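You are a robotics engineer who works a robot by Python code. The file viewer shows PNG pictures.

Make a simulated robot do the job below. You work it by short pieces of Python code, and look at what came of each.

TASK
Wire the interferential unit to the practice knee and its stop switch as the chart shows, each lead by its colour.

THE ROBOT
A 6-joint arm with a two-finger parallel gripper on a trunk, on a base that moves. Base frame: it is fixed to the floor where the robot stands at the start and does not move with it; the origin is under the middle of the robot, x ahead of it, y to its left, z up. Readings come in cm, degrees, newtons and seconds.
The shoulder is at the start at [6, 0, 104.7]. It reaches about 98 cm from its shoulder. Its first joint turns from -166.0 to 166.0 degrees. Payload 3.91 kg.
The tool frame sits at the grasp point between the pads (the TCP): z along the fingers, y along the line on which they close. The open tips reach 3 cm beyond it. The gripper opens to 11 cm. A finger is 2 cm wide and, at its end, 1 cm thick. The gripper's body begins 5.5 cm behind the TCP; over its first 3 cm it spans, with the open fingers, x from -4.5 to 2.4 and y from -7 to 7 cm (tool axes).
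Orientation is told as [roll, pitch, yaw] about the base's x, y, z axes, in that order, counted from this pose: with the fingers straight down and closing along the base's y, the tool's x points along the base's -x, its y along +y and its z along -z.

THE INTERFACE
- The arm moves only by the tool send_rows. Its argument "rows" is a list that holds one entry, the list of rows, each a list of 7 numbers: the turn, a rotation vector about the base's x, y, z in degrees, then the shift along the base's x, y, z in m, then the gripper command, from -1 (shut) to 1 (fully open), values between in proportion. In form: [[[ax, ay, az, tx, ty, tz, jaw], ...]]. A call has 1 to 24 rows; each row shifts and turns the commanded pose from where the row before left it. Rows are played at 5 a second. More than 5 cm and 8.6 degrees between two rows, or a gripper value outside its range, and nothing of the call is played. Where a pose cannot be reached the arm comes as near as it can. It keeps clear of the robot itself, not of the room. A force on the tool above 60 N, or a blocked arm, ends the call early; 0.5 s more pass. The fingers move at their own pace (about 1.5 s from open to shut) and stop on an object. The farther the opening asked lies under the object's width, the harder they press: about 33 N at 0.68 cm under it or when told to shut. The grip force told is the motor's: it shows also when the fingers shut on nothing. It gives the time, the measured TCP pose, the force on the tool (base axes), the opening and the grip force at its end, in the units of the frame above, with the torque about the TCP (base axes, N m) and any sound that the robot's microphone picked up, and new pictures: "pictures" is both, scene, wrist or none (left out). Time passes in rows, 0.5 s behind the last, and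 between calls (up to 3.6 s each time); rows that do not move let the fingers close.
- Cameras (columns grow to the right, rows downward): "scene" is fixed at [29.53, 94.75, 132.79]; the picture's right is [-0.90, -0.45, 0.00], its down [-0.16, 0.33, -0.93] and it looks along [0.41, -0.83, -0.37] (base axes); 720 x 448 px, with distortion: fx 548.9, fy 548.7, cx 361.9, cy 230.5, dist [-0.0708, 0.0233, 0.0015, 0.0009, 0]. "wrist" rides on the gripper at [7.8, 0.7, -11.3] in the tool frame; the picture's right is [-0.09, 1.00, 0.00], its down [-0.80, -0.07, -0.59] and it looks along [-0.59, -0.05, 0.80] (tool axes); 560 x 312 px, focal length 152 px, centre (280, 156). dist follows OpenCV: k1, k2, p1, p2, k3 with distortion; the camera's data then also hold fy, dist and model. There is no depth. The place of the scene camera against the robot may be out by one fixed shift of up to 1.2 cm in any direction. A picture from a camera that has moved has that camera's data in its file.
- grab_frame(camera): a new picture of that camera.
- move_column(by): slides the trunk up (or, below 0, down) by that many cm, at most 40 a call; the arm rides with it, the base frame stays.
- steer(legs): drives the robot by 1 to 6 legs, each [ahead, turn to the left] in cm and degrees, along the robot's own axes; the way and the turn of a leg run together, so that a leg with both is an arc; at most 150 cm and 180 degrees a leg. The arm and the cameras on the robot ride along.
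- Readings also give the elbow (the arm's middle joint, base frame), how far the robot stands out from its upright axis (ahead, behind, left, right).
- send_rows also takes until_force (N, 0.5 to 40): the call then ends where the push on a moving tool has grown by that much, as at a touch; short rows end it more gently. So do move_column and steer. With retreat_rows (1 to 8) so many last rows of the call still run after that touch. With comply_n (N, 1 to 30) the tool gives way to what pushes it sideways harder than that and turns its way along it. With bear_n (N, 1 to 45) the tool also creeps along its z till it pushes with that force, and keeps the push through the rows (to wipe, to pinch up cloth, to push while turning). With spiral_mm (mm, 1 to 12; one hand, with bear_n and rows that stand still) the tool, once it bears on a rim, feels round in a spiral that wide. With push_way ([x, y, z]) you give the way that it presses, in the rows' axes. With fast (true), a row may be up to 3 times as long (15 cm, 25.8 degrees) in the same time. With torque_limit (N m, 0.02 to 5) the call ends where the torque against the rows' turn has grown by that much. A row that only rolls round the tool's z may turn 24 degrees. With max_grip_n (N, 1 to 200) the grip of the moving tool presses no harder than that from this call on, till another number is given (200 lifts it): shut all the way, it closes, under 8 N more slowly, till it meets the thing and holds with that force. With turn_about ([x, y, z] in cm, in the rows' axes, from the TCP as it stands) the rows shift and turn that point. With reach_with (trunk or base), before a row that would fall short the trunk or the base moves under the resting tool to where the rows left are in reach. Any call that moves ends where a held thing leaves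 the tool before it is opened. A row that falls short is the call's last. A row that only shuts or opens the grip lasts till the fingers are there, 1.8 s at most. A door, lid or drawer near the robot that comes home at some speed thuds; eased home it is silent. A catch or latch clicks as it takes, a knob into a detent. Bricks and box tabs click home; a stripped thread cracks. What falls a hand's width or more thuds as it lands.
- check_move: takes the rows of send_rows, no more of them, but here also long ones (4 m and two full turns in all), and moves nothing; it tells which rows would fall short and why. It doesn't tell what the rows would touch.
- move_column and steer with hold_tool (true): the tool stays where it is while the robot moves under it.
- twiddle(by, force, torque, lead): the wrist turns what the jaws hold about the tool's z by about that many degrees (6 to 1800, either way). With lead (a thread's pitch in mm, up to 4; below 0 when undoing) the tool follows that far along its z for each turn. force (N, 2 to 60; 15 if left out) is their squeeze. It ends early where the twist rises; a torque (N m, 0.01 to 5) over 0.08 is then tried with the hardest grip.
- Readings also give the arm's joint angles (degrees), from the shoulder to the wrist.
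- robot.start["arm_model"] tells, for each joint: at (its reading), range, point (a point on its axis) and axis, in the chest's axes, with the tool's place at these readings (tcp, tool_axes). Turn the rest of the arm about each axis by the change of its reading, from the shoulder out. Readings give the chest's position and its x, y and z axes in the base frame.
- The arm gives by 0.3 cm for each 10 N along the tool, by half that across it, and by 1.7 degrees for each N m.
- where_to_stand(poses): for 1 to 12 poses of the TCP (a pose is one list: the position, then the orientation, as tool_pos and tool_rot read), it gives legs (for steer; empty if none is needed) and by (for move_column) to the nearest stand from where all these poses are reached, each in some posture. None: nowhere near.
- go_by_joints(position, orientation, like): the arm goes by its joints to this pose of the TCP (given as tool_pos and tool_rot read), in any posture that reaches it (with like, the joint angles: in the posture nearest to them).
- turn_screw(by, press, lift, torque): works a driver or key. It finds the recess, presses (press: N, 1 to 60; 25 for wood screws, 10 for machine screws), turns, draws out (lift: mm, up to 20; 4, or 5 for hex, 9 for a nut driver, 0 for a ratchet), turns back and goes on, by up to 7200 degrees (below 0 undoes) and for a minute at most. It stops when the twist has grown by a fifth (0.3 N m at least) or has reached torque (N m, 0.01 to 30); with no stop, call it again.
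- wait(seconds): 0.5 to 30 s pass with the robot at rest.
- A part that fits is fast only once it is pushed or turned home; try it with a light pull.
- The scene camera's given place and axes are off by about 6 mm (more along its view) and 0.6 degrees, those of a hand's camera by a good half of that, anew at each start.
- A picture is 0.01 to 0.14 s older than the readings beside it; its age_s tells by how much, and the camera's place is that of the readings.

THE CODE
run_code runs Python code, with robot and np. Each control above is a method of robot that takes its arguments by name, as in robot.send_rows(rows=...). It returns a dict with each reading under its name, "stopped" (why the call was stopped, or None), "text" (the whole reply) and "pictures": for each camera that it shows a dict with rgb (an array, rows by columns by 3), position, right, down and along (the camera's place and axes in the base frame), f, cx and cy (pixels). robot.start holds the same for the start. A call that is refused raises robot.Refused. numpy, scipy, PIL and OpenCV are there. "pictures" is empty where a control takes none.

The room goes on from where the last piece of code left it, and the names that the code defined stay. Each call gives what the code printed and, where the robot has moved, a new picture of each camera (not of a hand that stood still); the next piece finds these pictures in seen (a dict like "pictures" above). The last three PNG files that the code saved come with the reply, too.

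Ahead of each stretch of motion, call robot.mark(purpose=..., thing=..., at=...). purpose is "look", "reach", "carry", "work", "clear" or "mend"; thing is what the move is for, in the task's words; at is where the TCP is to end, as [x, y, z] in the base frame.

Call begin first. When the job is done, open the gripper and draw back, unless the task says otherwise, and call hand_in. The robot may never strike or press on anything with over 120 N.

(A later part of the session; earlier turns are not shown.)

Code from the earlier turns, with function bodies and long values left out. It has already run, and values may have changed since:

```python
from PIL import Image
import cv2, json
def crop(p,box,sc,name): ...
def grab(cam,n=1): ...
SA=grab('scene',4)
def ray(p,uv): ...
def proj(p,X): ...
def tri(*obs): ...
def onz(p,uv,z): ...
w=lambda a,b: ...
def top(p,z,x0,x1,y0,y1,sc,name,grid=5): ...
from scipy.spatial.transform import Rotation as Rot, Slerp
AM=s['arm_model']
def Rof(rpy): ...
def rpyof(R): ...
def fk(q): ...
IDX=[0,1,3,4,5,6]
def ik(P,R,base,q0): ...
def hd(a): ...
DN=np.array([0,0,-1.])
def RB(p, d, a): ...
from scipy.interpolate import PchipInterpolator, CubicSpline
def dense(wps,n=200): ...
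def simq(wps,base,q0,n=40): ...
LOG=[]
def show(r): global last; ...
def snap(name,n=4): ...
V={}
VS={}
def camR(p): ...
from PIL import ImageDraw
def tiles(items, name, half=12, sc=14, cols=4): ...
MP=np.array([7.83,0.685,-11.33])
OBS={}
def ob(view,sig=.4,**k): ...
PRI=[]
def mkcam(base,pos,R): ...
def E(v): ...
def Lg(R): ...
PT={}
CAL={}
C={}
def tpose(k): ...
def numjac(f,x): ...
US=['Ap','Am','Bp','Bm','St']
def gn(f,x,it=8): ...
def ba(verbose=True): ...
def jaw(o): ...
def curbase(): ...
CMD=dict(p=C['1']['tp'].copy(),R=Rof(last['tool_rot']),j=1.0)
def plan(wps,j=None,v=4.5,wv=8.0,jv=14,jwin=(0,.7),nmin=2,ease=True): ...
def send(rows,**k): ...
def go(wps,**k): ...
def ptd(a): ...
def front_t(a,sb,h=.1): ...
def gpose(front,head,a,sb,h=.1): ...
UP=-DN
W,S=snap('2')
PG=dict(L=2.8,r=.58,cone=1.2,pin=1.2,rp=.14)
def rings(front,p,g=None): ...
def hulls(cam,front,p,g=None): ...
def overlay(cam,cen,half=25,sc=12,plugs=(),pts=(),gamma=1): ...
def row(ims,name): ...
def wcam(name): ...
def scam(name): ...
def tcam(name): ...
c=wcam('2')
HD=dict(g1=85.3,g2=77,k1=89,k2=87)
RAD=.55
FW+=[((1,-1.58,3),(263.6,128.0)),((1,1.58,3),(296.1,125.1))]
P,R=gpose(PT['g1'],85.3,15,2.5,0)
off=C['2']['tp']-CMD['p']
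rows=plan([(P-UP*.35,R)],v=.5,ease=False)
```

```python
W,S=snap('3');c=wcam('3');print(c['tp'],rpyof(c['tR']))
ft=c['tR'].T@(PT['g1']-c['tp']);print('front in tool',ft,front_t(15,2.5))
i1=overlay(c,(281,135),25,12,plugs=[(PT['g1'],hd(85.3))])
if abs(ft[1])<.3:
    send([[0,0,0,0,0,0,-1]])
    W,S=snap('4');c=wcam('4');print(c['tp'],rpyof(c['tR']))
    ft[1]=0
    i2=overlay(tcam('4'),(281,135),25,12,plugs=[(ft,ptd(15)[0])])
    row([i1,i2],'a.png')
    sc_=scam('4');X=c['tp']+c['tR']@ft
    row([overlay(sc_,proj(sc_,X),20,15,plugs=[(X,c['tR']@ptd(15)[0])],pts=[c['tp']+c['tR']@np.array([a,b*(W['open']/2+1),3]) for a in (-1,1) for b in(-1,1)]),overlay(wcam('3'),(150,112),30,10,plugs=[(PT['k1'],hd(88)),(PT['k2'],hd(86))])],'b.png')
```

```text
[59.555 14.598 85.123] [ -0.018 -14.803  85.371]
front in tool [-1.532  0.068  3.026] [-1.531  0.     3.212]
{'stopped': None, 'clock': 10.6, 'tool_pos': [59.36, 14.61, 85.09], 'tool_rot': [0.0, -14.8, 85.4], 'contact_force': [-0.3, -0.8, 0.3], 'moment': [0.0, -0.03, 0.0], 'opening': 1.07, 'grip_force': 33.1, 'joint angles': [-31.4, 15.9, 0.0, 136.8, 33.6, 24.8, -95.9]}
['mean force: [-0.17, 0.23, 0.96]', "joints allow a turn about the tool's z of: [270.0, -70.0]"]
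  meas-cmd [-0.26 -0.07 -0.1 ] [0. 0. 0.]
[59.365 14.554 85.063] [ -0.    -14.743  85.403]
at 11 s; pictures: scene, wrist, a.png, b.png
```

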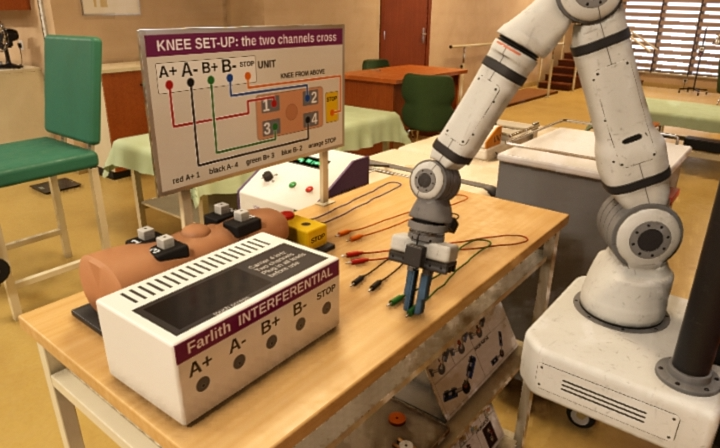

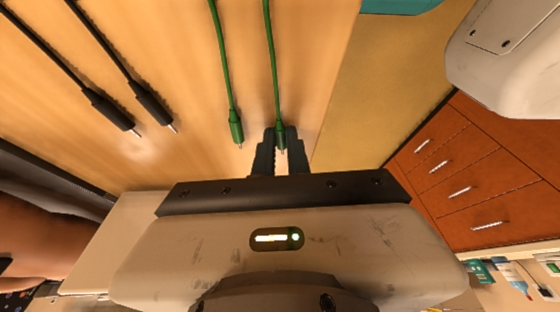

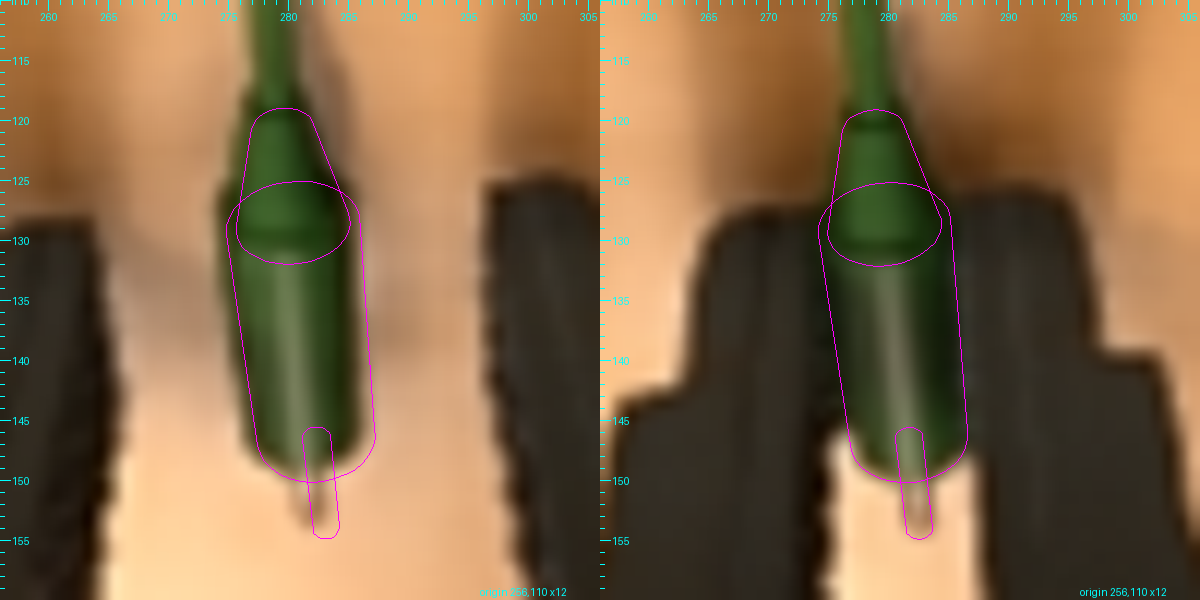

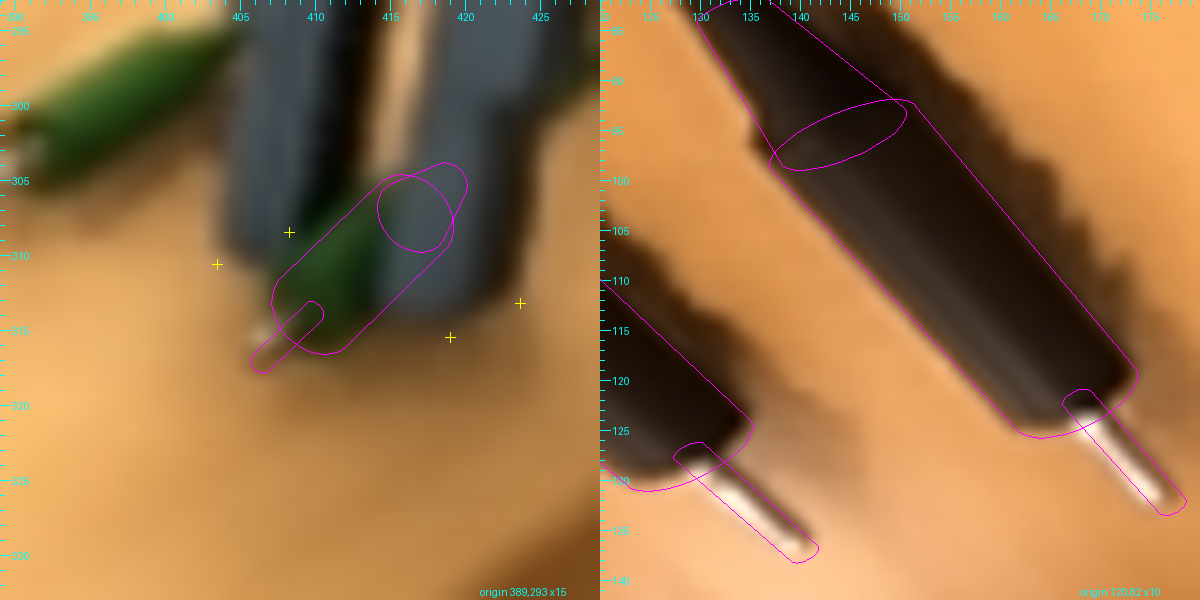

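```python
CMD['p']=np.array([59.5,14.58,85.1])
HOLD=dict(ft=np.array([-1.5,0,3.08]),pt=ptd(14.8)[0],a=14.8)
UH=-9.7
def upose(sock,gap):
    R=RB(hd(UH),DN,HOLD['a']);X=PT[sock] if isinstance(sock,str) else sock
    return X-hd(UH)*(gap+PG['pin'])-R@HOLD['ft'],R
P,R=upose('Bp',1.2)
robot.mark(purpose='carry',thing='green lead plug to unit B+',at=upose('Bp',-1.35)[0].tolist())
p0,R0_=CMD['p'],CMD['R']
go([(p0+[.2,1,4],R0_),(np.array([62.5,30,91.5]),RB(hd(35),DN,15)),(P-hd(UH)*1.2+[0,-1.5,.3],E([0,0,4])@R),(P,R)])
def socklook(name,socks,half=30,sc=11,sh=22):
    W,S=snap(name);c=wcam(name);X=c['tp']+c['tR']@HOLD['ft'];pl=[(X,c['tR']@HOLD['pt'])];sc_=scam(name);pts=[PT[k] for k in socks]
    print('tip',X+pl[0][1]*PG['pin'],'dir',pl[0][1])
    row([overlay(c,(281,145),half,sc,plugs=pl,pts=pts,gamma=.7),overlay(sc_,proj(sc_,X),sh,half*sc//sh,plugs=pl,pts=pts,gamma=.7)],'a.png');return c
c=socklook('5',US);crop(c,(80,60,480,220),3.5,'b.png')
```

```text
plan rows 16 ikerr 0.00 joint margin 11 min|q5| 25
{'stopped': None, 'clock': 14.2, 'tool_pos': [66.74, 41.88, 89.98], 'tool_rot': [0.0, -15.2, -9.6], 'contact_force': [-0.8, -0.2, 0.2], 'moment': [-0.01, 0.0, 0.01], 'opening': 1.07, 'grip_force': 32.5, 'joint angles': [-63.6, 34.8, 0.0, 93.1, -18.6, 46.3, 73.9]}
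["joints allow a turn about the tool's z of: [90.0, -240.0]"]
  meas-cmd [0.009 0.014 0.188] [-0.067 -0.394  0.1  ]
tip [70.235 41.24  87.34 ] dir [ 0.986 -0.167  0.005]
at 16 s; pictures: scene, wrist, a.png, b.png
```

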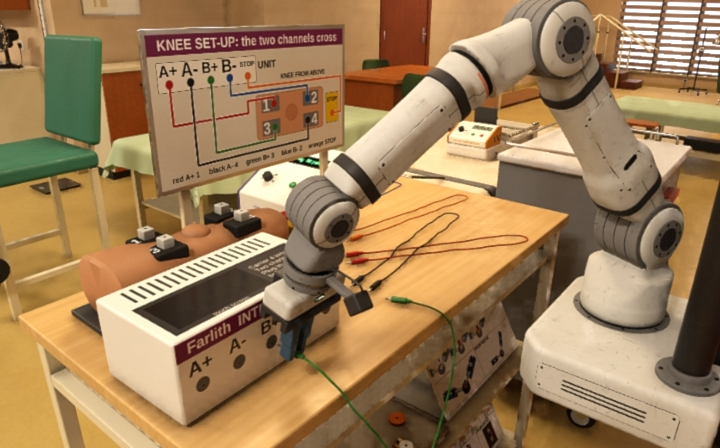

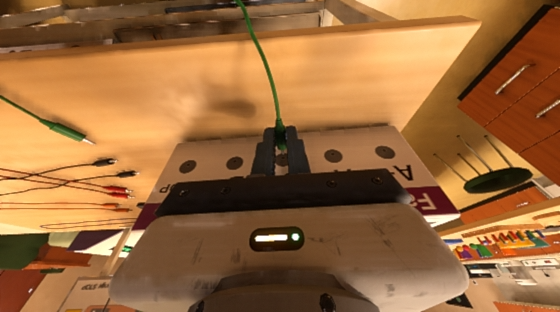

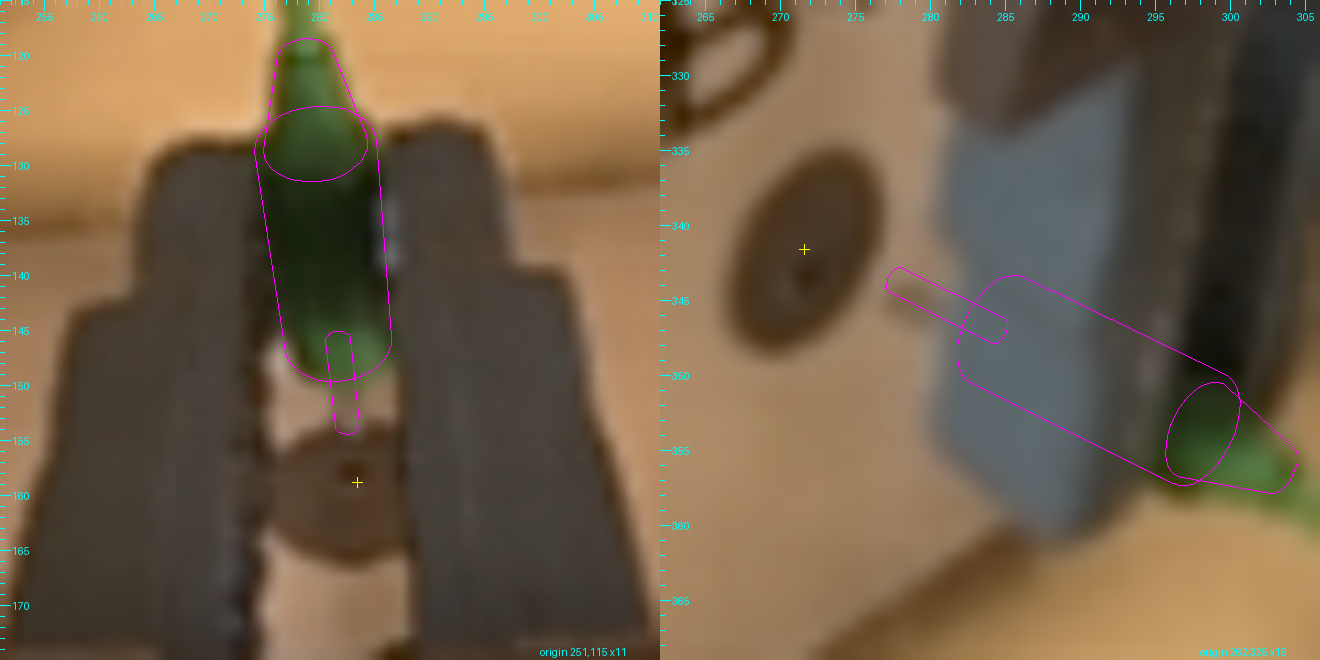

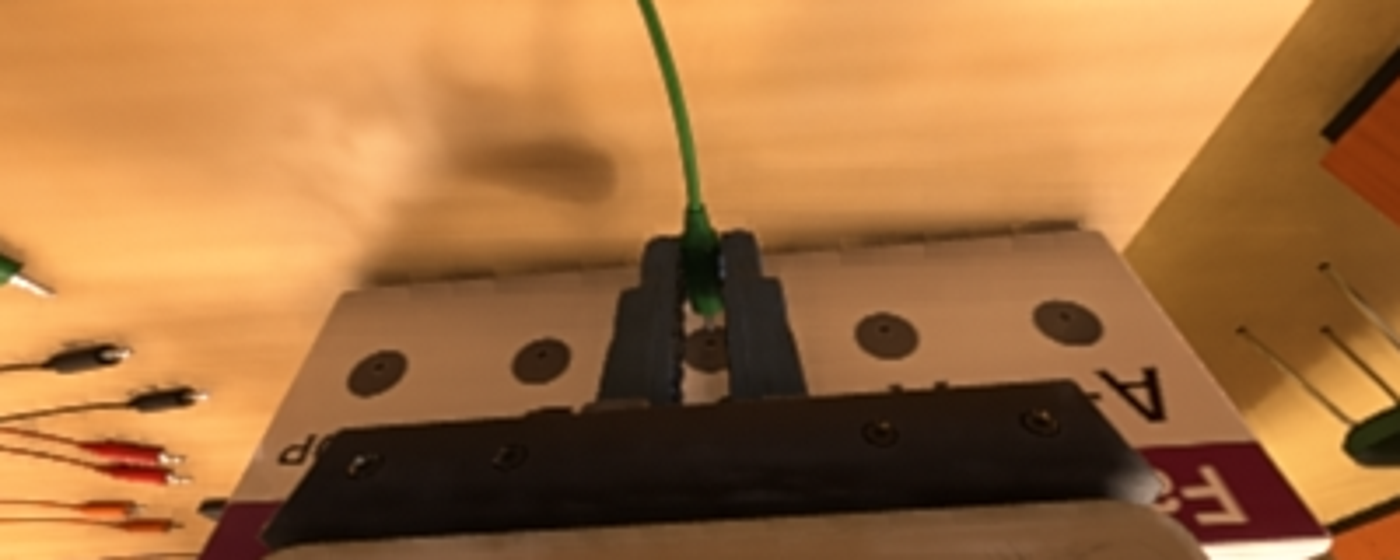

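```python
W=grab('wrist',10);V['5']['rgb']=W['rgb']
def disc(cam,uv,h=10,dot_guess=None):
    u0,v0=int(uv[0])-h,int(uv[1])-h;g=cam['rgb'][v0:v0+2*h+1,u0:u0+2*h+1].astype(np.float32).mean(2)
    G=cv2.resize(g,None,fx=10,fy=10,interpolation=cv2.INTER_CUBIC);lo=np.median(g[h-2:h+3,h-2:h+3]);hi=np.percentile(g,80)
    n,lab=cv2.connectedComponents((G<(lo+hi)/2).astype(np.uint8));m=lab==lab[10*h+5,10*h+5];yy,xx=np.nonzero(m)
    cen=np.array([u0+(xx.mean()+.5)/10,v0+(yy.mean()+.5)/10])
    me=cv2.erode(m.astype(np.uint8),cv2.getStructuringElement(cv2.MORPH_ELLIPSE,(41,41)))>0
    Gs=cv2.GaussianBlur(G,(0,0),5);Gs[~me]=1e3;y,x=np.unravel_index(Gs.argmin(),Gs.shape);Y,X=np.indices(G.shape)
    wt=np.clip(np.median(G[me])-G,0,None)**2*((X-x)**2+(Y-y)**2<18**2)*me
    return cen,np.array([u0+((wt*X).sum()/wt.sum()+.5)/10,v0+((wt*Y).sum()/wt.sum()+.5)/10])
Sav=dict(SA);Sav['rgb']=np.mean([VS[k]['rgb'] for k in '0123'],0).round().astype(np.uint8)
c=wcam('5');it=[]
def br(p,g=2.5): q=dict(p);q['rgb']=np.clip(p['rgb']*float(g),0,255).astype(np.uint8);return q
for n in US:
    a,b=disc(Sav,OBS[('S',n)][:2]);ob('S',.2,**{n:a});ob('S',.3,**{'h'+n:b});it.append((br(Sav),a,n,[a,b]));print(n,a,b-a)
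    if n!='Bp':
        a,b=disc(c,proj(c,PT[n])+[0,1],13);ob('5',.2,**{n:a});print('   ',a,b-a)
    else: a=b=np.array([282.8,157.8])
    ob('5',.3,**{'h'+n:b});it.append((br(c),a,n,[a,b]))
tiles(it,'a.png',half=10,sc=14,cols=5)
HS=['h'+n for n in US]
PRI.append(lambda D:(lambda d:((d-d.mean(0))/[.01,.03,.01]).ravel())(np.array([D['h'+n]-D[n] for n in US])))
ob('3',.5,g1=(281.2,145.7),k1=(168.2,121.5),k2=(129.3,127.2))
PRI.append(lambda D:(D['g1'][2]-82.5)/.1)
ba(US+HS+['g1'])
c=C['5'];tip=c['tp']+c['tR']@(HOLD['ft']+HOLD['pt']*1.35);print(tip,c['tp']-CMD['p'],proj(C['S'],tip))
d=PT['hBp']-tip;print('along',d@hd(UH),'left',d@hd(UH+90),'up',d[2], 'head',np.degrees(np.arctan2(*(PT['Ap']-PT['St'])[1::-1]))-90)
crop(scam('5'),(280,260,520,448),5,'b.png')
```

```text
Ap [203.042 383.979] [0.551 1.554]
    [385.229 152.442] [-0.975 -1.974]
Am [239.352 361.689] [0.416 1.518]
    [333.32  156.172] [-0.573 -2.064]
Bp [271.677 341.822] [0.329 1.563]
Bm [300.593 323.974] [0.396 1.618]
    [234.748 163.308] [ 0.152 -1.934]
St [326.619 307.889] [0.281 1.503]
    [187.826 166.758] [ 0.522 -1.902]
chi2 42.1 dof 133 S [ 0.197  0.652 -0.598  0.087  0.843  0.479] 
M [-0.068 -0.086  0.075 -0.198 -0.069  0.196] sdM [0.06  0.04  0.083 0.092 0.142 0.111] F [-0.054  0.084  0.015]
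 view 1 [ 0.022 -0.018  0.02   0.008  0.025  0.011]
 view 2 [-0.009 -0.085 -0.043 -0.063 -0.029 -0.032]
 view 3 [-0.076 -0.098 -0.015  0.03  -0.032 -0.052]
 view 5 [-0.067 -0.032 -0.13   0.05   0.096 -0.047]
  Am [72.481 47.14  87.243] [0.1  0.07 0.1 ]
  Ap [73.532 53.243 87.247] [0.11 0.08 0.1 ]
  Bm [70.381 34.941 87.239] [0.08 0.07 0.1 ]
  Bp [71.43 41.04 87.24] [0.09 0.06 0.1 ]
  St [69.332 28.844 87.239] [0.08 0.08 0.1 ]
  g1 [59.721 16.799 82.559] [0.06 0.08 0.08]
  hAm [72.434 47.127 86.973] [0.1  0.07 0.11]
  hAp [73.486 53.232 86.978] [0.11 0.08 0.11]
  hBm [70.334 34.932 86.968] [0.09 0.07 0.11]
  hBp [71.384 41.021 86.969] [0.09 0.07 0.11]
  hSt [69.287 28.839 86.969] [0.08 0.09 0.11]
[70.222 41.246 87.274] [-0.058 -0.018  0.057] [277.691 344.526]
along 1.1826912827653542 left -0.02643426822770021 up -0.30425003460194944 head -9.766306842226086
at 16 s; pictures: a.png, b.png
```

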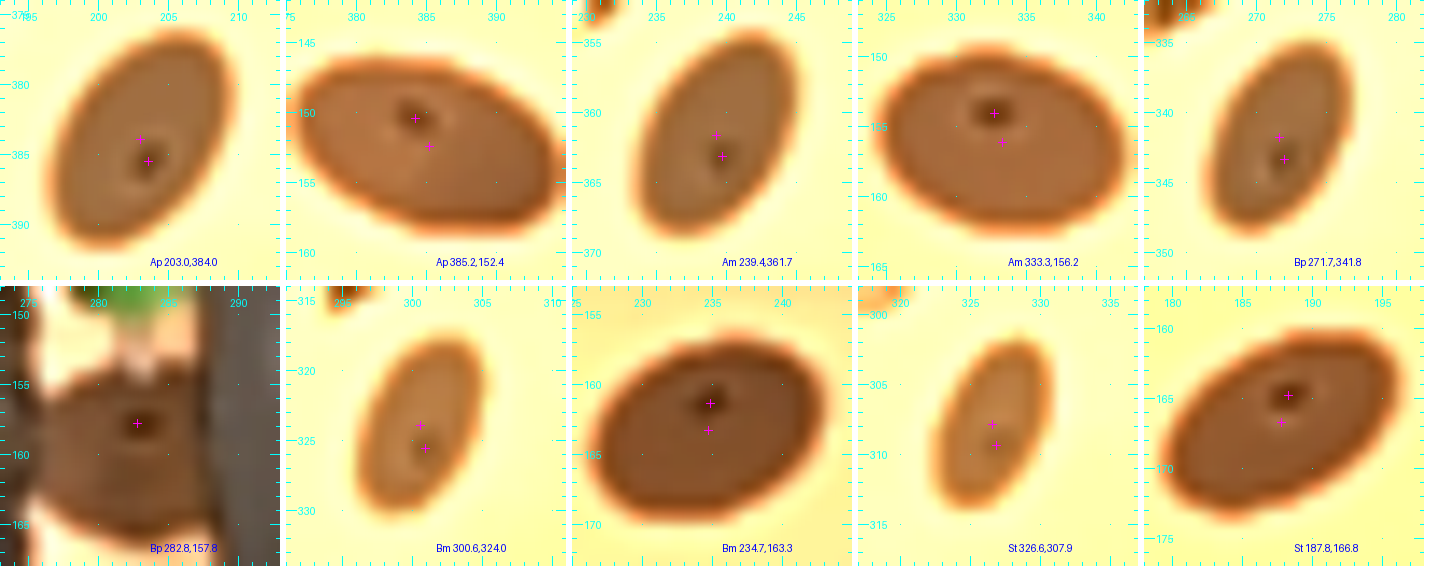

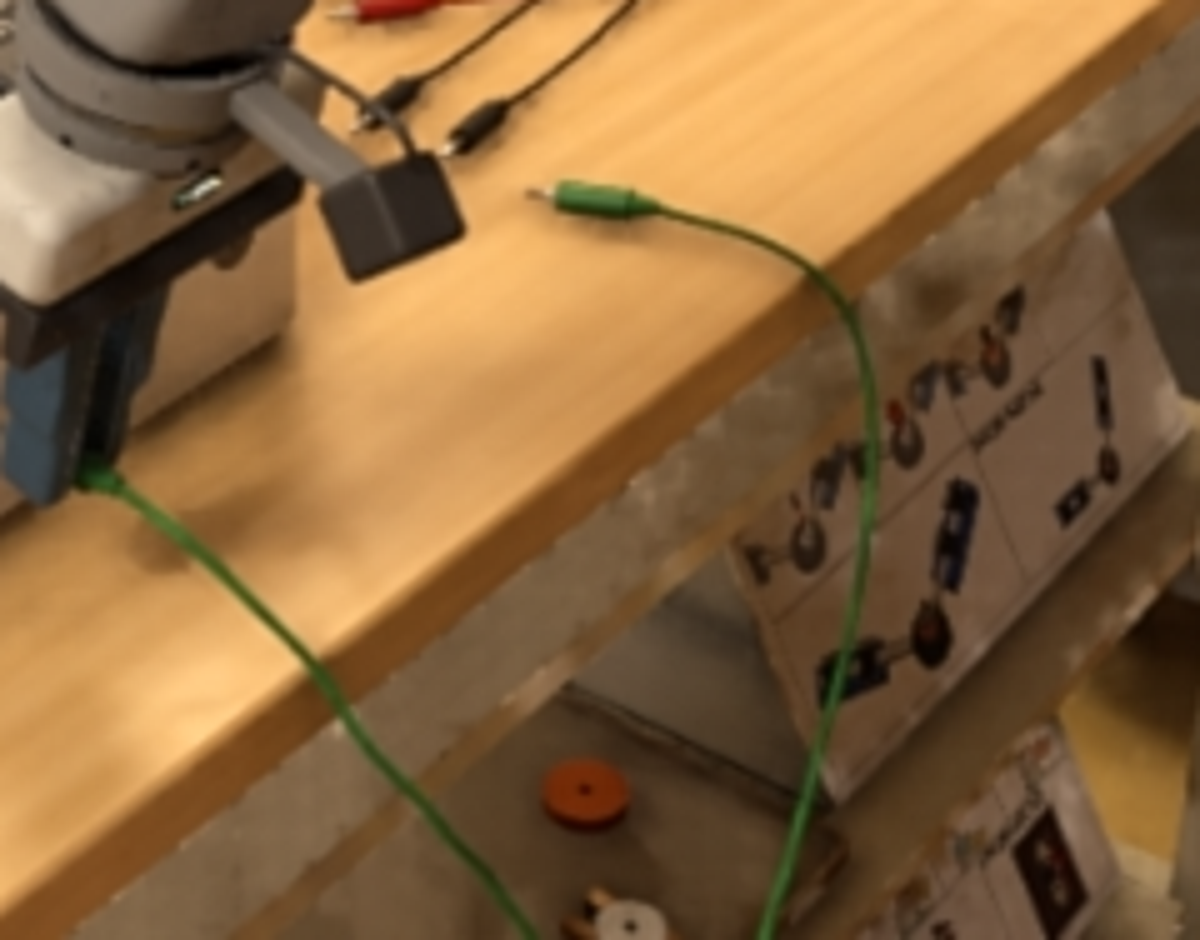

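```python
n=hd(UH)
def lin(d,k,j=None): return [[0,0,0,*map(float,np.array(d)/k/100),CMD['j'] if j is None else j] for i in range(k)]
def depth(sock,ax):
    tip=np.array(last['tool_pos'])+Rof(last['tool_rot'])@(HOLD['ft']+HOLD['pt']*PG['pin']);d=tip-PT[sock]
    print('  pin depth %.2f'%(d@ax),'side',d-ax*(d@ax));return d@ax
robot.mark(purpose='work',thing='green lead plug into unit B+',at=upose('hBp',-1.35)[0].tolist())
r=send(lin(n*.4+DN*.2,1)+lin(n*.4+DN*.08,1)+lin(n*1.95,13),until_force=4)
depth('hBp',n)
c=socklook('6',HS)
```

```text
{'stopped': "stopped in row 10: the force on the tool changed by as much as was asked; the commanded pose now lies on the row's line, as far along as the tool got", 'clock': 18.9, 'tool_pos': [68.38, 41.57, 89.53], 'tool_rot': [0.0, -15.0, -9.6], 'contact_force': [2.4, -0.5, 0.8], 'moment': [-0.02, -0.06, 0.0], 'opening': 1.07, 'grip_force': 33.3, 'joint angles': [-62.1, 36.0, 0.0, 91.4, -18.1, 46.5, 71.9]}
["joints allow a turn about the tool's z of: [100.0, -240.0]", "stopped in row 10: the force on the tool changed by as much as was asked; the commanded pose now lies on the row's line, as far along as the tool got"]
  meas-cmd [0. 0. 0.] [0. 0. 0.]
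  pin depth 0.54 side [ 0.007  0.041 -0.021]
tip [71.895 40.926 86.962] dir [ 0.986 -0.166  0.002]
at 19 s; pictures: scene, wrist, a.png
```

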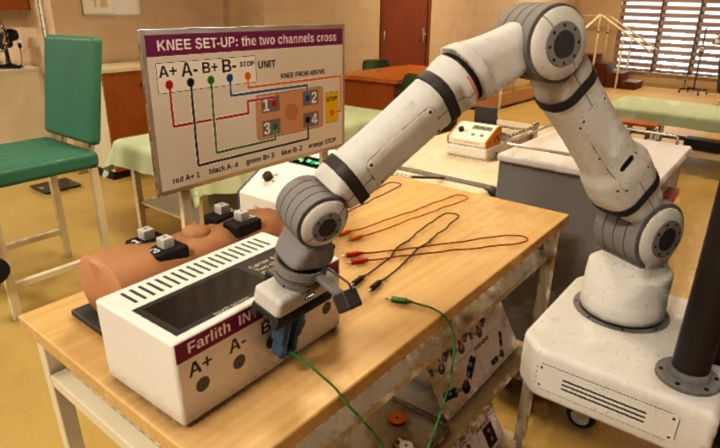

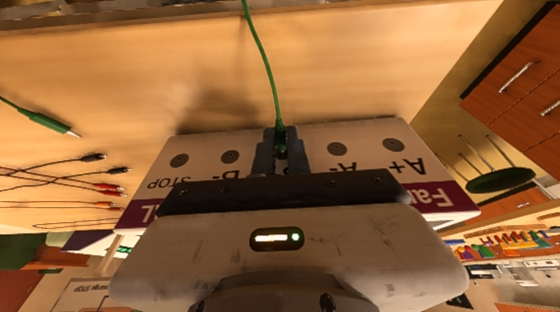

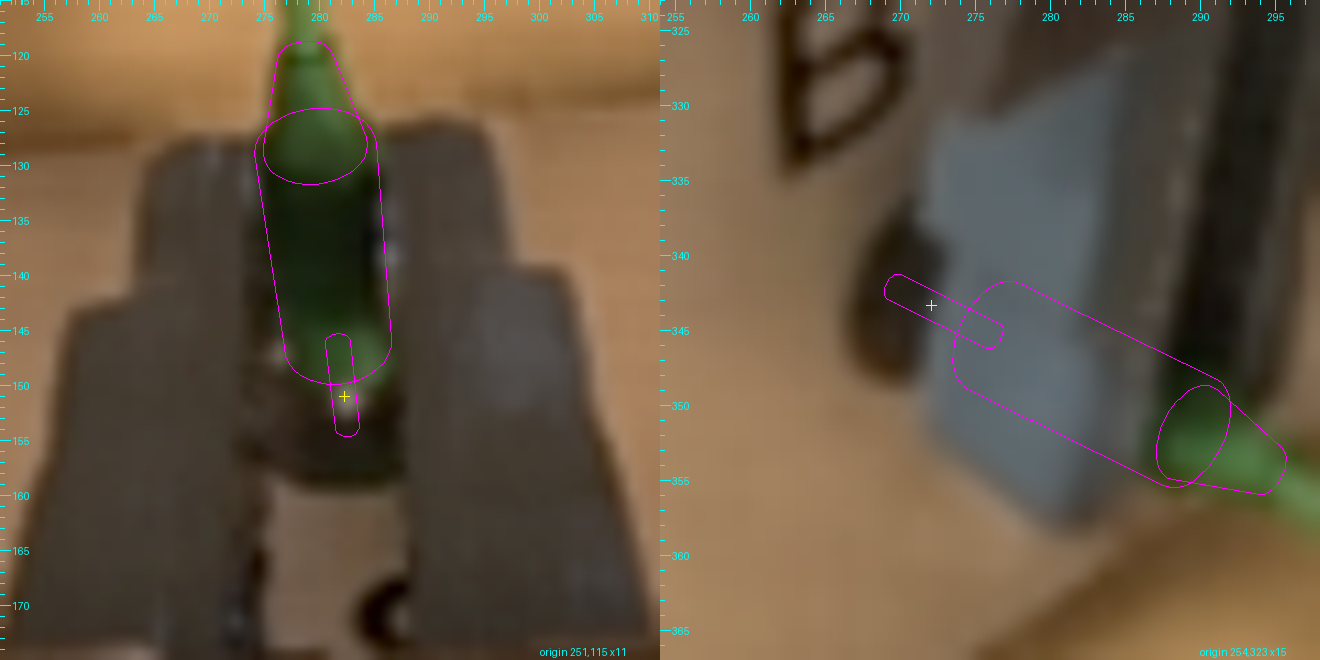

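```python
r=send(lin(n*1.6,11),until_force=18)
depth('hBp',n)
c=socklook('7',HS)
print([disc(VS['7'],OBS[('S',k)][:2])[0]-OBS[('S',k)][:2] for k in ('Ap','Am')])
```

```text
{'stopped': None, 'clock': 21.2, 'tool_pos': [69.29, 41.41, 89.64], 'tool_rot': [0.0, -14.4, -9.8], 'contact_force': [-15.7, 0.9, -0.5], 'moment': [0.03, 0.33, -0.07], 'opening': 1.07, 'grip_force': 33.0, 'joint angles': [-61.1, 36.9, 0.0, 89.7, -16.8, 47.4, 70.2]}
["joints allow a turn about the tool's z of: [100.0, -240.0]", 'heard: snap']
  meas-cmd [-0.667  0.11   0.11 ] [ 0.101  0.591 -0.2  ]
  pin depth 1.44 side [0.004 0.024 0.051]
tip [72.712 40.754 86.983] dir [ 0.985 -0.171 -0.008]
[array([-0.008, -0.011]), array([0.002, 0.007])]
at 21 s; pictures: scene, wrist, a.png
```

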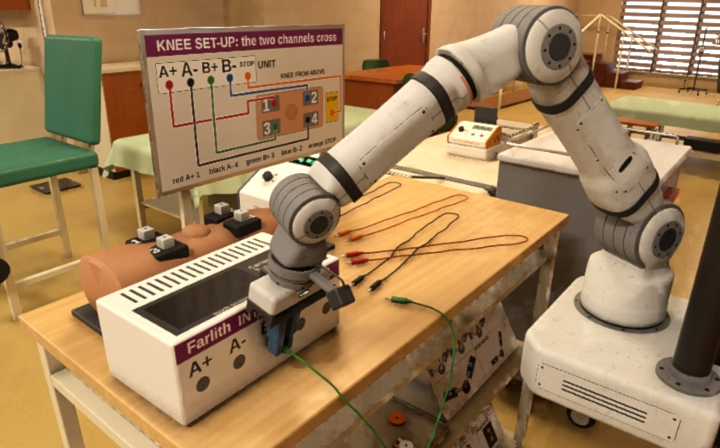

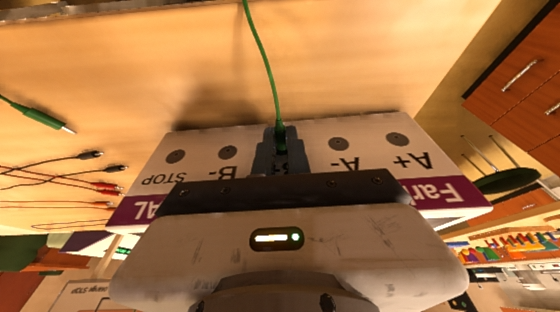

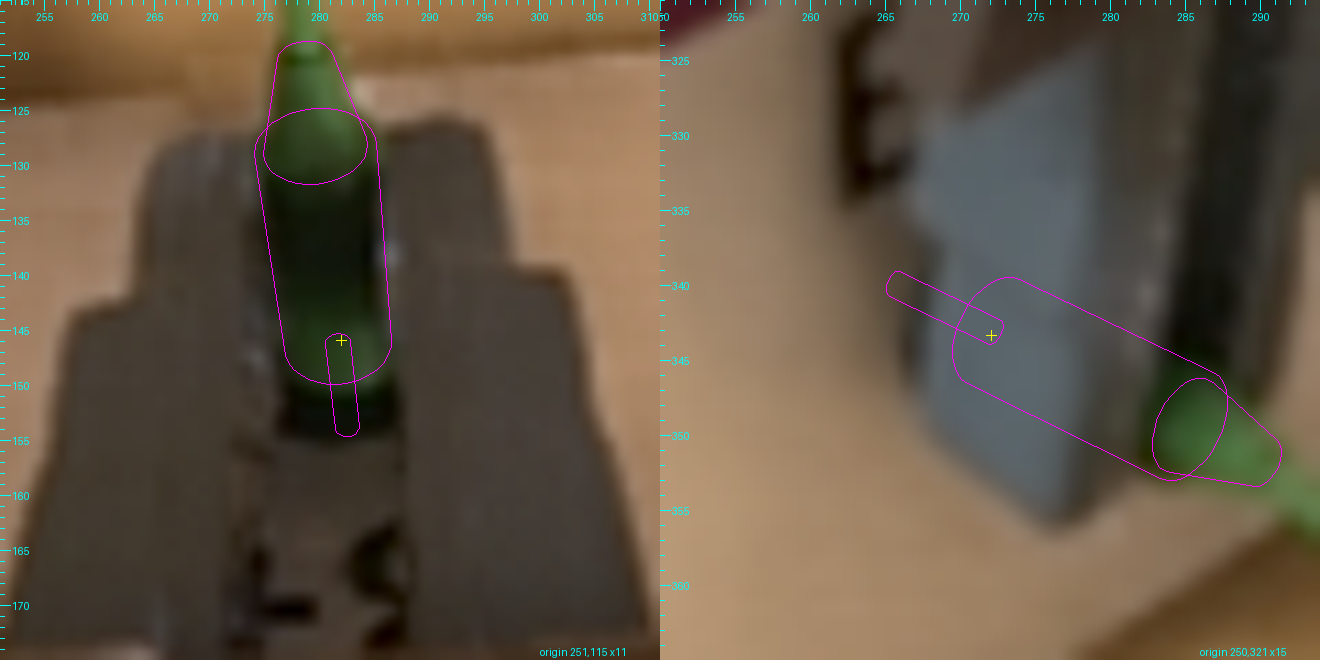

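```python
def still(k,j=None): return lin([0,0,0],k,j)
r=send(lin(-n*.8,2)+still(3));depth('hBp',n)
c=socklook('8',HS)
sc_=scam('8')
row([overlay(c,(50,122),40,8),overlay(sc_,(400,300),20,16)],'b.png')
```

```text
{'stopped': None, 'clock': 22.3, 'tool_pos': [69.25, 41.4, 89.6], 'tool_rot': [0.1, -15.0, -9.8], 'contact_force': [1.9, 0.7, 0.1], 'moment': [0.03, -0.04, -0.01], 'opening': 1.06, 'grip_force': 33.1, 'joint angles': [-61.4, 36.5, 0.0, 90.5, -17.9, 46.5, 71.2]}
['mean force: [1.93, 0.64, -0.38]', "joints allow a turn about the tool's z of: [100.0, -240.0]"]
  meas-cmd [ 0.081 -0.035  0.07 ] [ 0.095 -0.016 -0.174]
  pin depth 1.43 side [0.002 0.014 0.049]
tip [72.741 40.822 86.913] dir [ 0.986 -0.169  0.003]
at 22 s; pictures: scene, wrist, a.png, b.png
```

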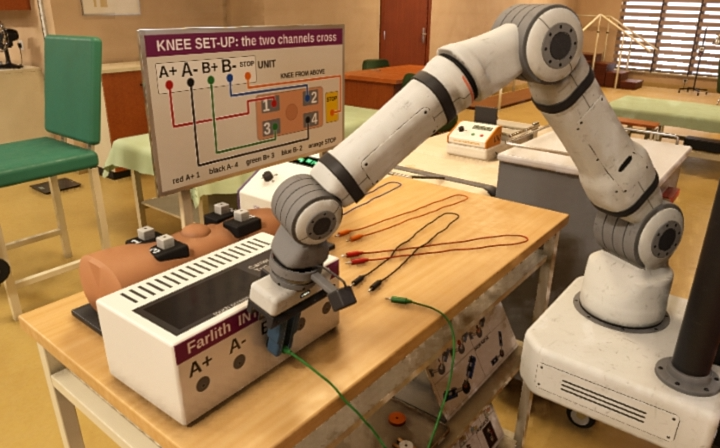

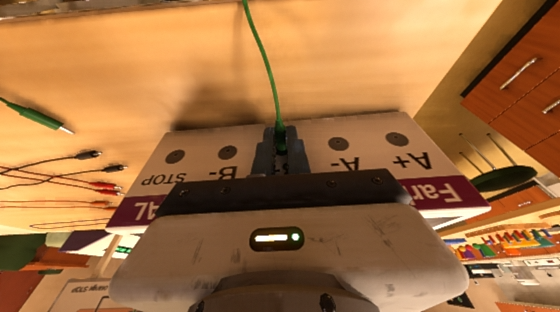

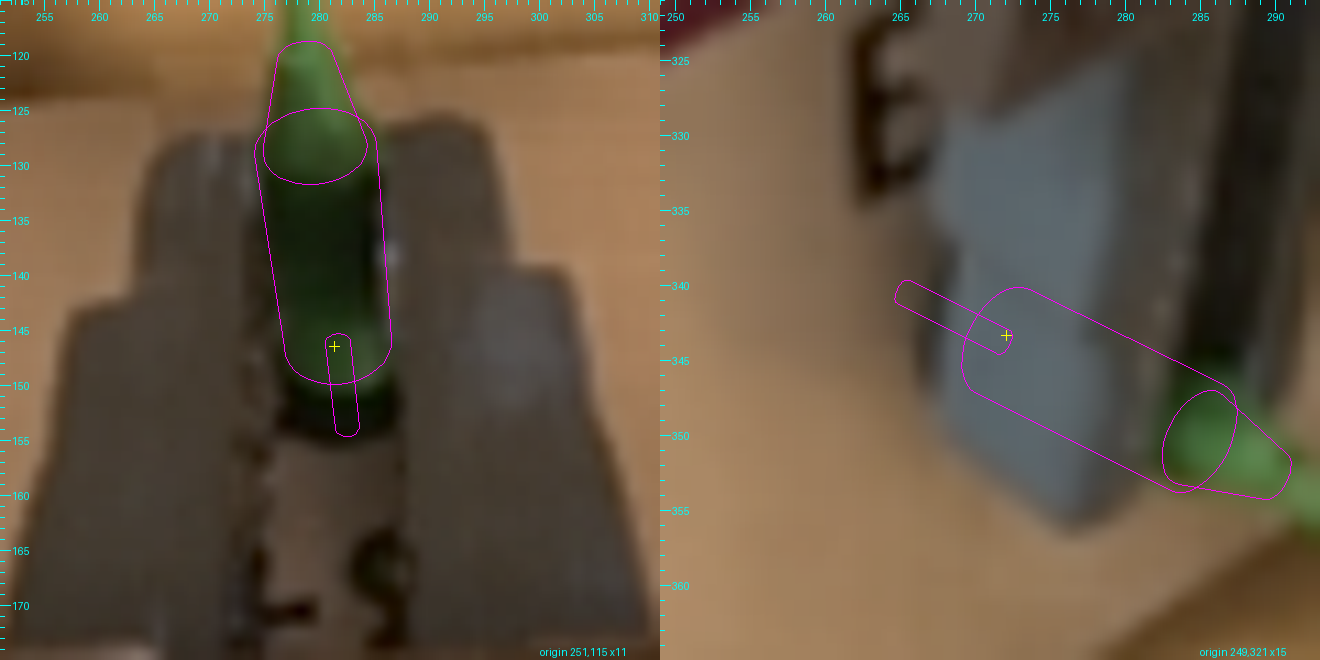

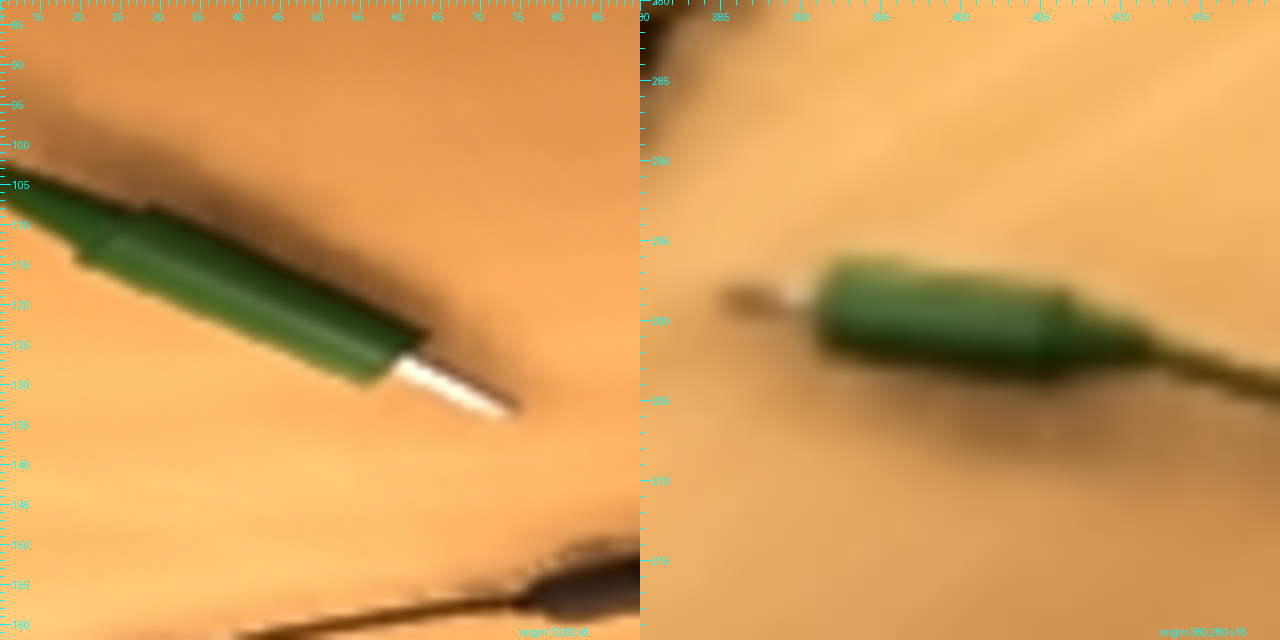

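```python
ZP=82.55
def heading(d): return float(np.degrees(np.arctan2(d[1],d[0])))
X=[tri((c,a),(sc_,b)) for a,b in [((74,133.5),(385,298.6)),((59.2,126.8),(391.3,299.1)),((24.5,111.5),(406.3,301))]];print(X)
print(heading(X[0][0]-X[2][0]),[onz(c,a,ZP) for a in [(74,133.5),(59.2,126.8),(24.5,111.5)]])
G=np.r_[X[1][0][:2],ZP];gh=heading(X[0][0]-X[2][0])
for zc in (110,98.7,94,90,86):
  for a in (30,35,40):
    P,R=gpose(G,gh,a,2.15);print(zc,a,*ik(P,R,(20.08,-1.22,-11.6,zc),[-40,10,0,140,-30,30,50]))
```

```text
[(array([65.88, 13.47, 82.28]), [0.0, 0.0]), (array([64.45, 13.84, 82.69]), [0.04, 0.04]), (array([61.9 , 12.79, 82.48]), [0.01, 0.01])]
9.695609923382456 [array([65.767, 13.974, 82.55 ]), array([64.471, 13.663, 82.55 ]), array([61.886, 12.953, 82.55 ])]
110 30 [-40.367  36.241   0.    145.657  18.078 -31.8     1.163] 2.460356812103028e-11
110 35 [-41.573  38.223   0.    147.83   17.751 -40.725   3.201] 3.58698895733291e-14
110 40 [-42.855  40.851   0.    149.633  18.003 -49.874   5.01 ] 1.1971059458131451e-11
98.7 30 [ -40.345   14.099    0.     146.52  -134.129   13.155  151.539] 2.9989196689661167e-14
98.7 35 [-41.575  14.674   0.    149.397  34.221 -20.717 -15.623] 1.2437384097675329e-14
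98.7 40 [-42.856  15.944   0.    152.061  29.05  -29.127  -9.043] 1.3324649702040598e-11
94 30 [-40.348   5.965   0.    144.867 -86.71    9.42  103.317] 5.189336284613989e-10
94 35 [ -41.549    5.831    0.     147.916 -121.184   13.432  138.711] 2.344784055879078e-14
94 40 [-42.858   6.309   0.    150.828  43.035 -20.265 -24.372] 6.505897181908331e-12
90 30 [-40.355  -0.039   0.    142.597 -47.214  12.87   63.146] 4.715583815798359e-13
90 35 [-41.553  -0.733   0.    145.751 -81.775  11.586  98.429] 1.3888239263983087e-10
90 40 [ -42.83    -0.903    0.     148.806 -112.851   14.846  130.375] 7.123712303289431e-11
86 30 [-40.359  -5.082   0.    139.613 -29.76   19.232  45.026] 4.316113442100188e-09
86 35 [-41.559  -6.253   0.    142.836 -49.114  15.249  64.924] 1.2172404743726045e-13
86 40 [-42.835  -6.992   0.    145.993 -77.747  13.986  94.209] 1.6507758001298626e-10
at 22 s; pictures: none, as the robot has not moved
```

```python
print([onz(sc_,a,ZP) for a in [(385,298.6),(391.3,299.1),(406.3,301)]])
G=np.array([64.47,13.66,ZP]);gh=15
P,R=gpose(G,gh,35,2.2);print(P)
robot.mark(purpose='clear',thing='green lead plug in unit B+',at=(CMD['p']-CMD['R'][:,2]*4).tolist())
p0,R0_=CMD['p'].copy(),CMD['R'].copy()
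def release_rows(wps,o=3.2,**k):
    j0=CMD['j'];CMD['j']=jaw(o);rows=still(1)+plan(wps,**k);CMD['j']=j0;return rows
rows=release_rows([(p0-R0_[:,2]*4,R0_),(P+UP*(14+4)-hd(gh)*0.5,R)])
print(robot.check_move(rows=[rows])['text'])
robot.mark(purpose='reach',thing='green lead plug for knee 3',at=P.tolist())
send(rows)
r=robot.move_column(by=-14);show(r);CMD['p']=CMD['p']+DN*14;print(np.array(r['tool_pos'])-CMD['p'],r['chest position'])
def pluglook(name,G,gh,half=25,sc=12):
    snap(name);c=wcam(name);sc_=scam(name);pl=[(G,hd(gh))]
    print('pose-cmd',c['tp']-CMD['p'],Lg(c['tR']@CMD['R'].T),'front px',proj(c,G),proj(sc_,G))
    row([overlay(c,proj(c,G-hd(gh)),half,sc,plugs=pl,gamma=.8),overlay(sc_,proj(sc_,G-hd(gh)),20,15,plugs=pl,gamma=.8)],'a.png');return c
c=pluglook('9',G,gh)
```

```text
[array([65.688, 13.907, 82.55 ]), array([64.586, 13.529, 82.55 ]), array([61.87 , 12.879, 82.55 ])]
[61.474 12.857 85.131]
plan rows 11 ikerr 0.00 joint margin 8 min|q5| 21
every row is in reach
{'stopped': None, 'clock': 25.5, 'tool_pos': [60.82, 12.82, 103.21], 'tool_rot': [0.2, -35.1, 14.8], 'contact_force': [-0.6, 0.1, 0.2], 'moment': [-0.01, 0.01, 0.01], 'opening': 3.16, 'grip_force': 0.1, 'joint angles': [-39.4, -13.7, 0.0, 139.5, -20.8, 21.0, 30.3]}
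["joints allow a turn about the tool's z of: [140.0, -200.0]"]
  meas-cmd [-0.171  0.092  0.079] [ 0.184 -0.055 -0.085]
{'stopped': None, 'clock': 27.8, 'tool_pos': [60.88, 12.96, 89.16], 'tool_rot': [0.1, -35.1, 14.8], 'contact_force': [0.7, -0.1, 0.8], 'moment': [-0.02, -0.03, 0.02], 'opening': 3.16, 'grip_force': 0.1, 'joint angles': [-39.5, -13.7, 0.0, 139.4, -21.0, 21.3, 30.6]}
[-0.111  0.232  0.029] [20.15, -1.38, 84.7]
pose-cmd [-0.123  0.182  0.059] [ 0.081 -0.073 -0.219] front px [278.157 111.809] [391.601 299.56 ]
at 28 s; pictures: scene, wrist, a.png
```

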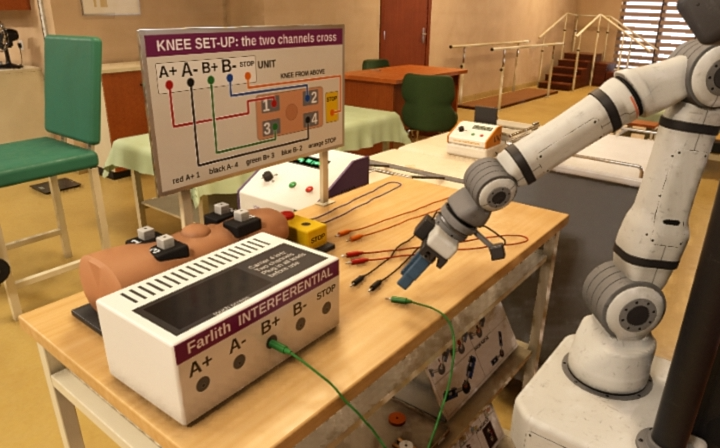

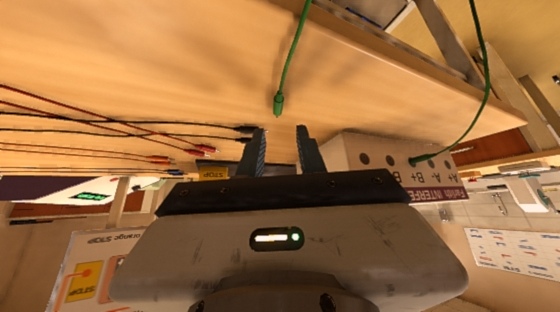

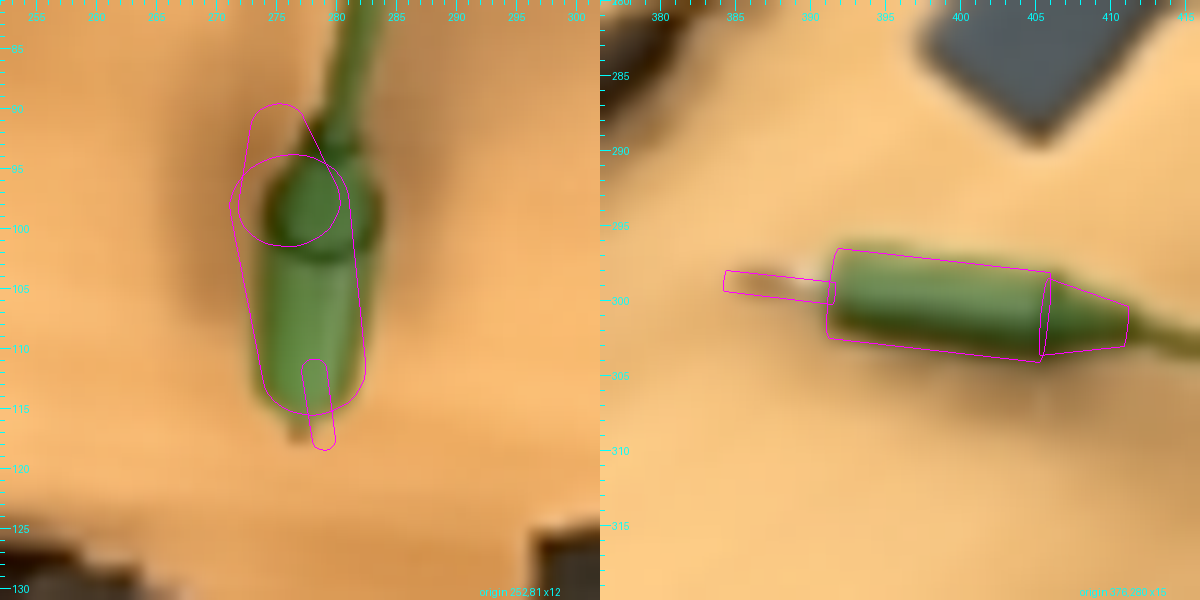

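```python
sc_=scam('9')
X=[tri((c,a),(sc_,b),(wcam('8'),d)) for a,b,d in [((277.3,111.8),(391.5,299.3),(59.2,126.8)),((278.8,98.7),(406.3,301),(24.5,111.5))]];print(X)
d=X[0][0]-X[1][0];print(heading(d),d)
print([onz(c,a,ZP) for a in [(277.3,111.8),(278.8,98.7)]])
crop(c,(0,70,480,200),3,'a.png')
```

```text
[(array([64.51, 13.56, 82.52]), [0.01, 0.03, 0.03]), (array([61.8 , 13.24, 82.73]), [0.02, 0.07, 0.06])]
6.734369360106174 [ 2.71  0.32 -0.21]
[array([64.48 , 13.552, 82.55 ]), array([62.037, 13.304, 82.55 ])]
at 28 s; pictures: a.png
```

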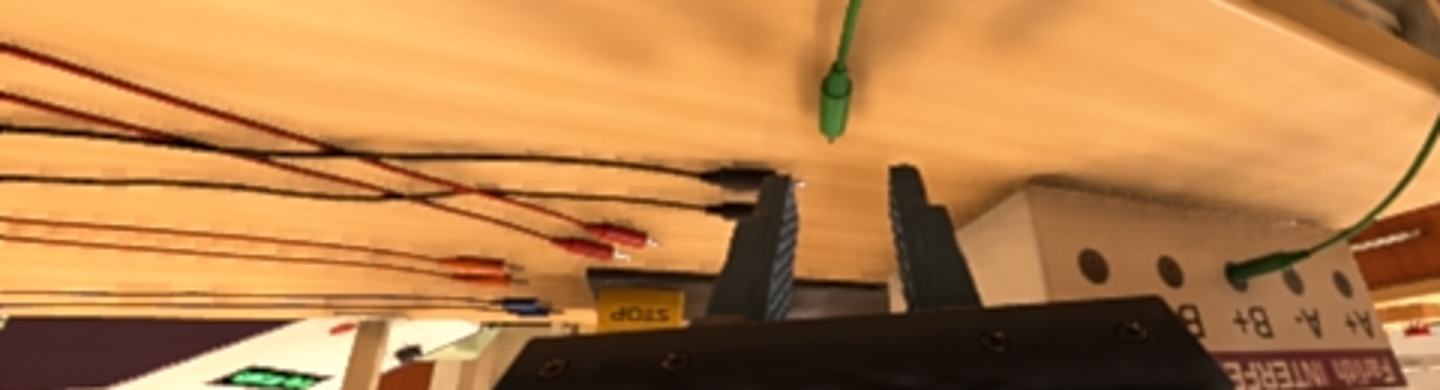

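```python
G=np.array([64.5,13.56,82.53]);gh=6.5
def sync(c,k=.6): CMD['p']=CMD['p']+(c['tp']-CMD['p'])*k
sync(c)
def take(name,G,gh,a,sb,pitch=0,h=.05):
    P,R=gpose(np.r_[G[:2],ZP],gh,a,sb,h)
    rows=plan([(P+UP*1.2,R),(P,R)],v=1.5)
    r=send(rows+still(1)+still(1,-1))
    HOLD.update(ft=R.T@(G-P),pt=ptd(a+pitch)[0],a=a+pitch);print(HOLD)
    return handlook(name)
def handlook(name):
    snap(name);c=wcam(name);X=c['tp']+c['tR']@HOLD['ft'];pl=[(X,c['tR']@HOLD['pt'])];sc_=scam(name)
    row([overlay(c,(281,135),25,12,plugs=pl,gamma=.7),overlay(sc_,proj(sc_,X),20,15,plugs=pl,gamma=.7)],'a.png');return c
c=take('10',G,gh,35,2.2,4.4)
```

```text
plan rows 6 ikerr 0.00 joint margin 5 min|q5| 19
{'stopped': None, 'clock': 30.3, 'tool_pos': [61.32, 13.21, 85.05], 'tool_rot': [0.1, -35.1, 6.5], 'contact_force': [0.1, 0.0, -0.7], 'moment': [0.01, 0.0, -0.01], 'opening': 1.06, 'grip_force': 32.6, 'joint angles': [-43.0, -7.7, 0.0, 141.8, -46.9, 19.3, 66.1]}
['mean force: [-0.12, -0.05, 0.21]', "joints allow a turn about the tool's z of: [100.0, -240.0]"]
  meas-cmd [-0.098  0.001 -0.031] [ 0.093 -0.09   0.057]
{'ft': array([-1.077, -0.   ,  3.869]), 'pt': array([-0.773,  0.   ,  0.635]), 'a': 39.4}
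at 30 s; pictures: scene, wrist, a.png
```

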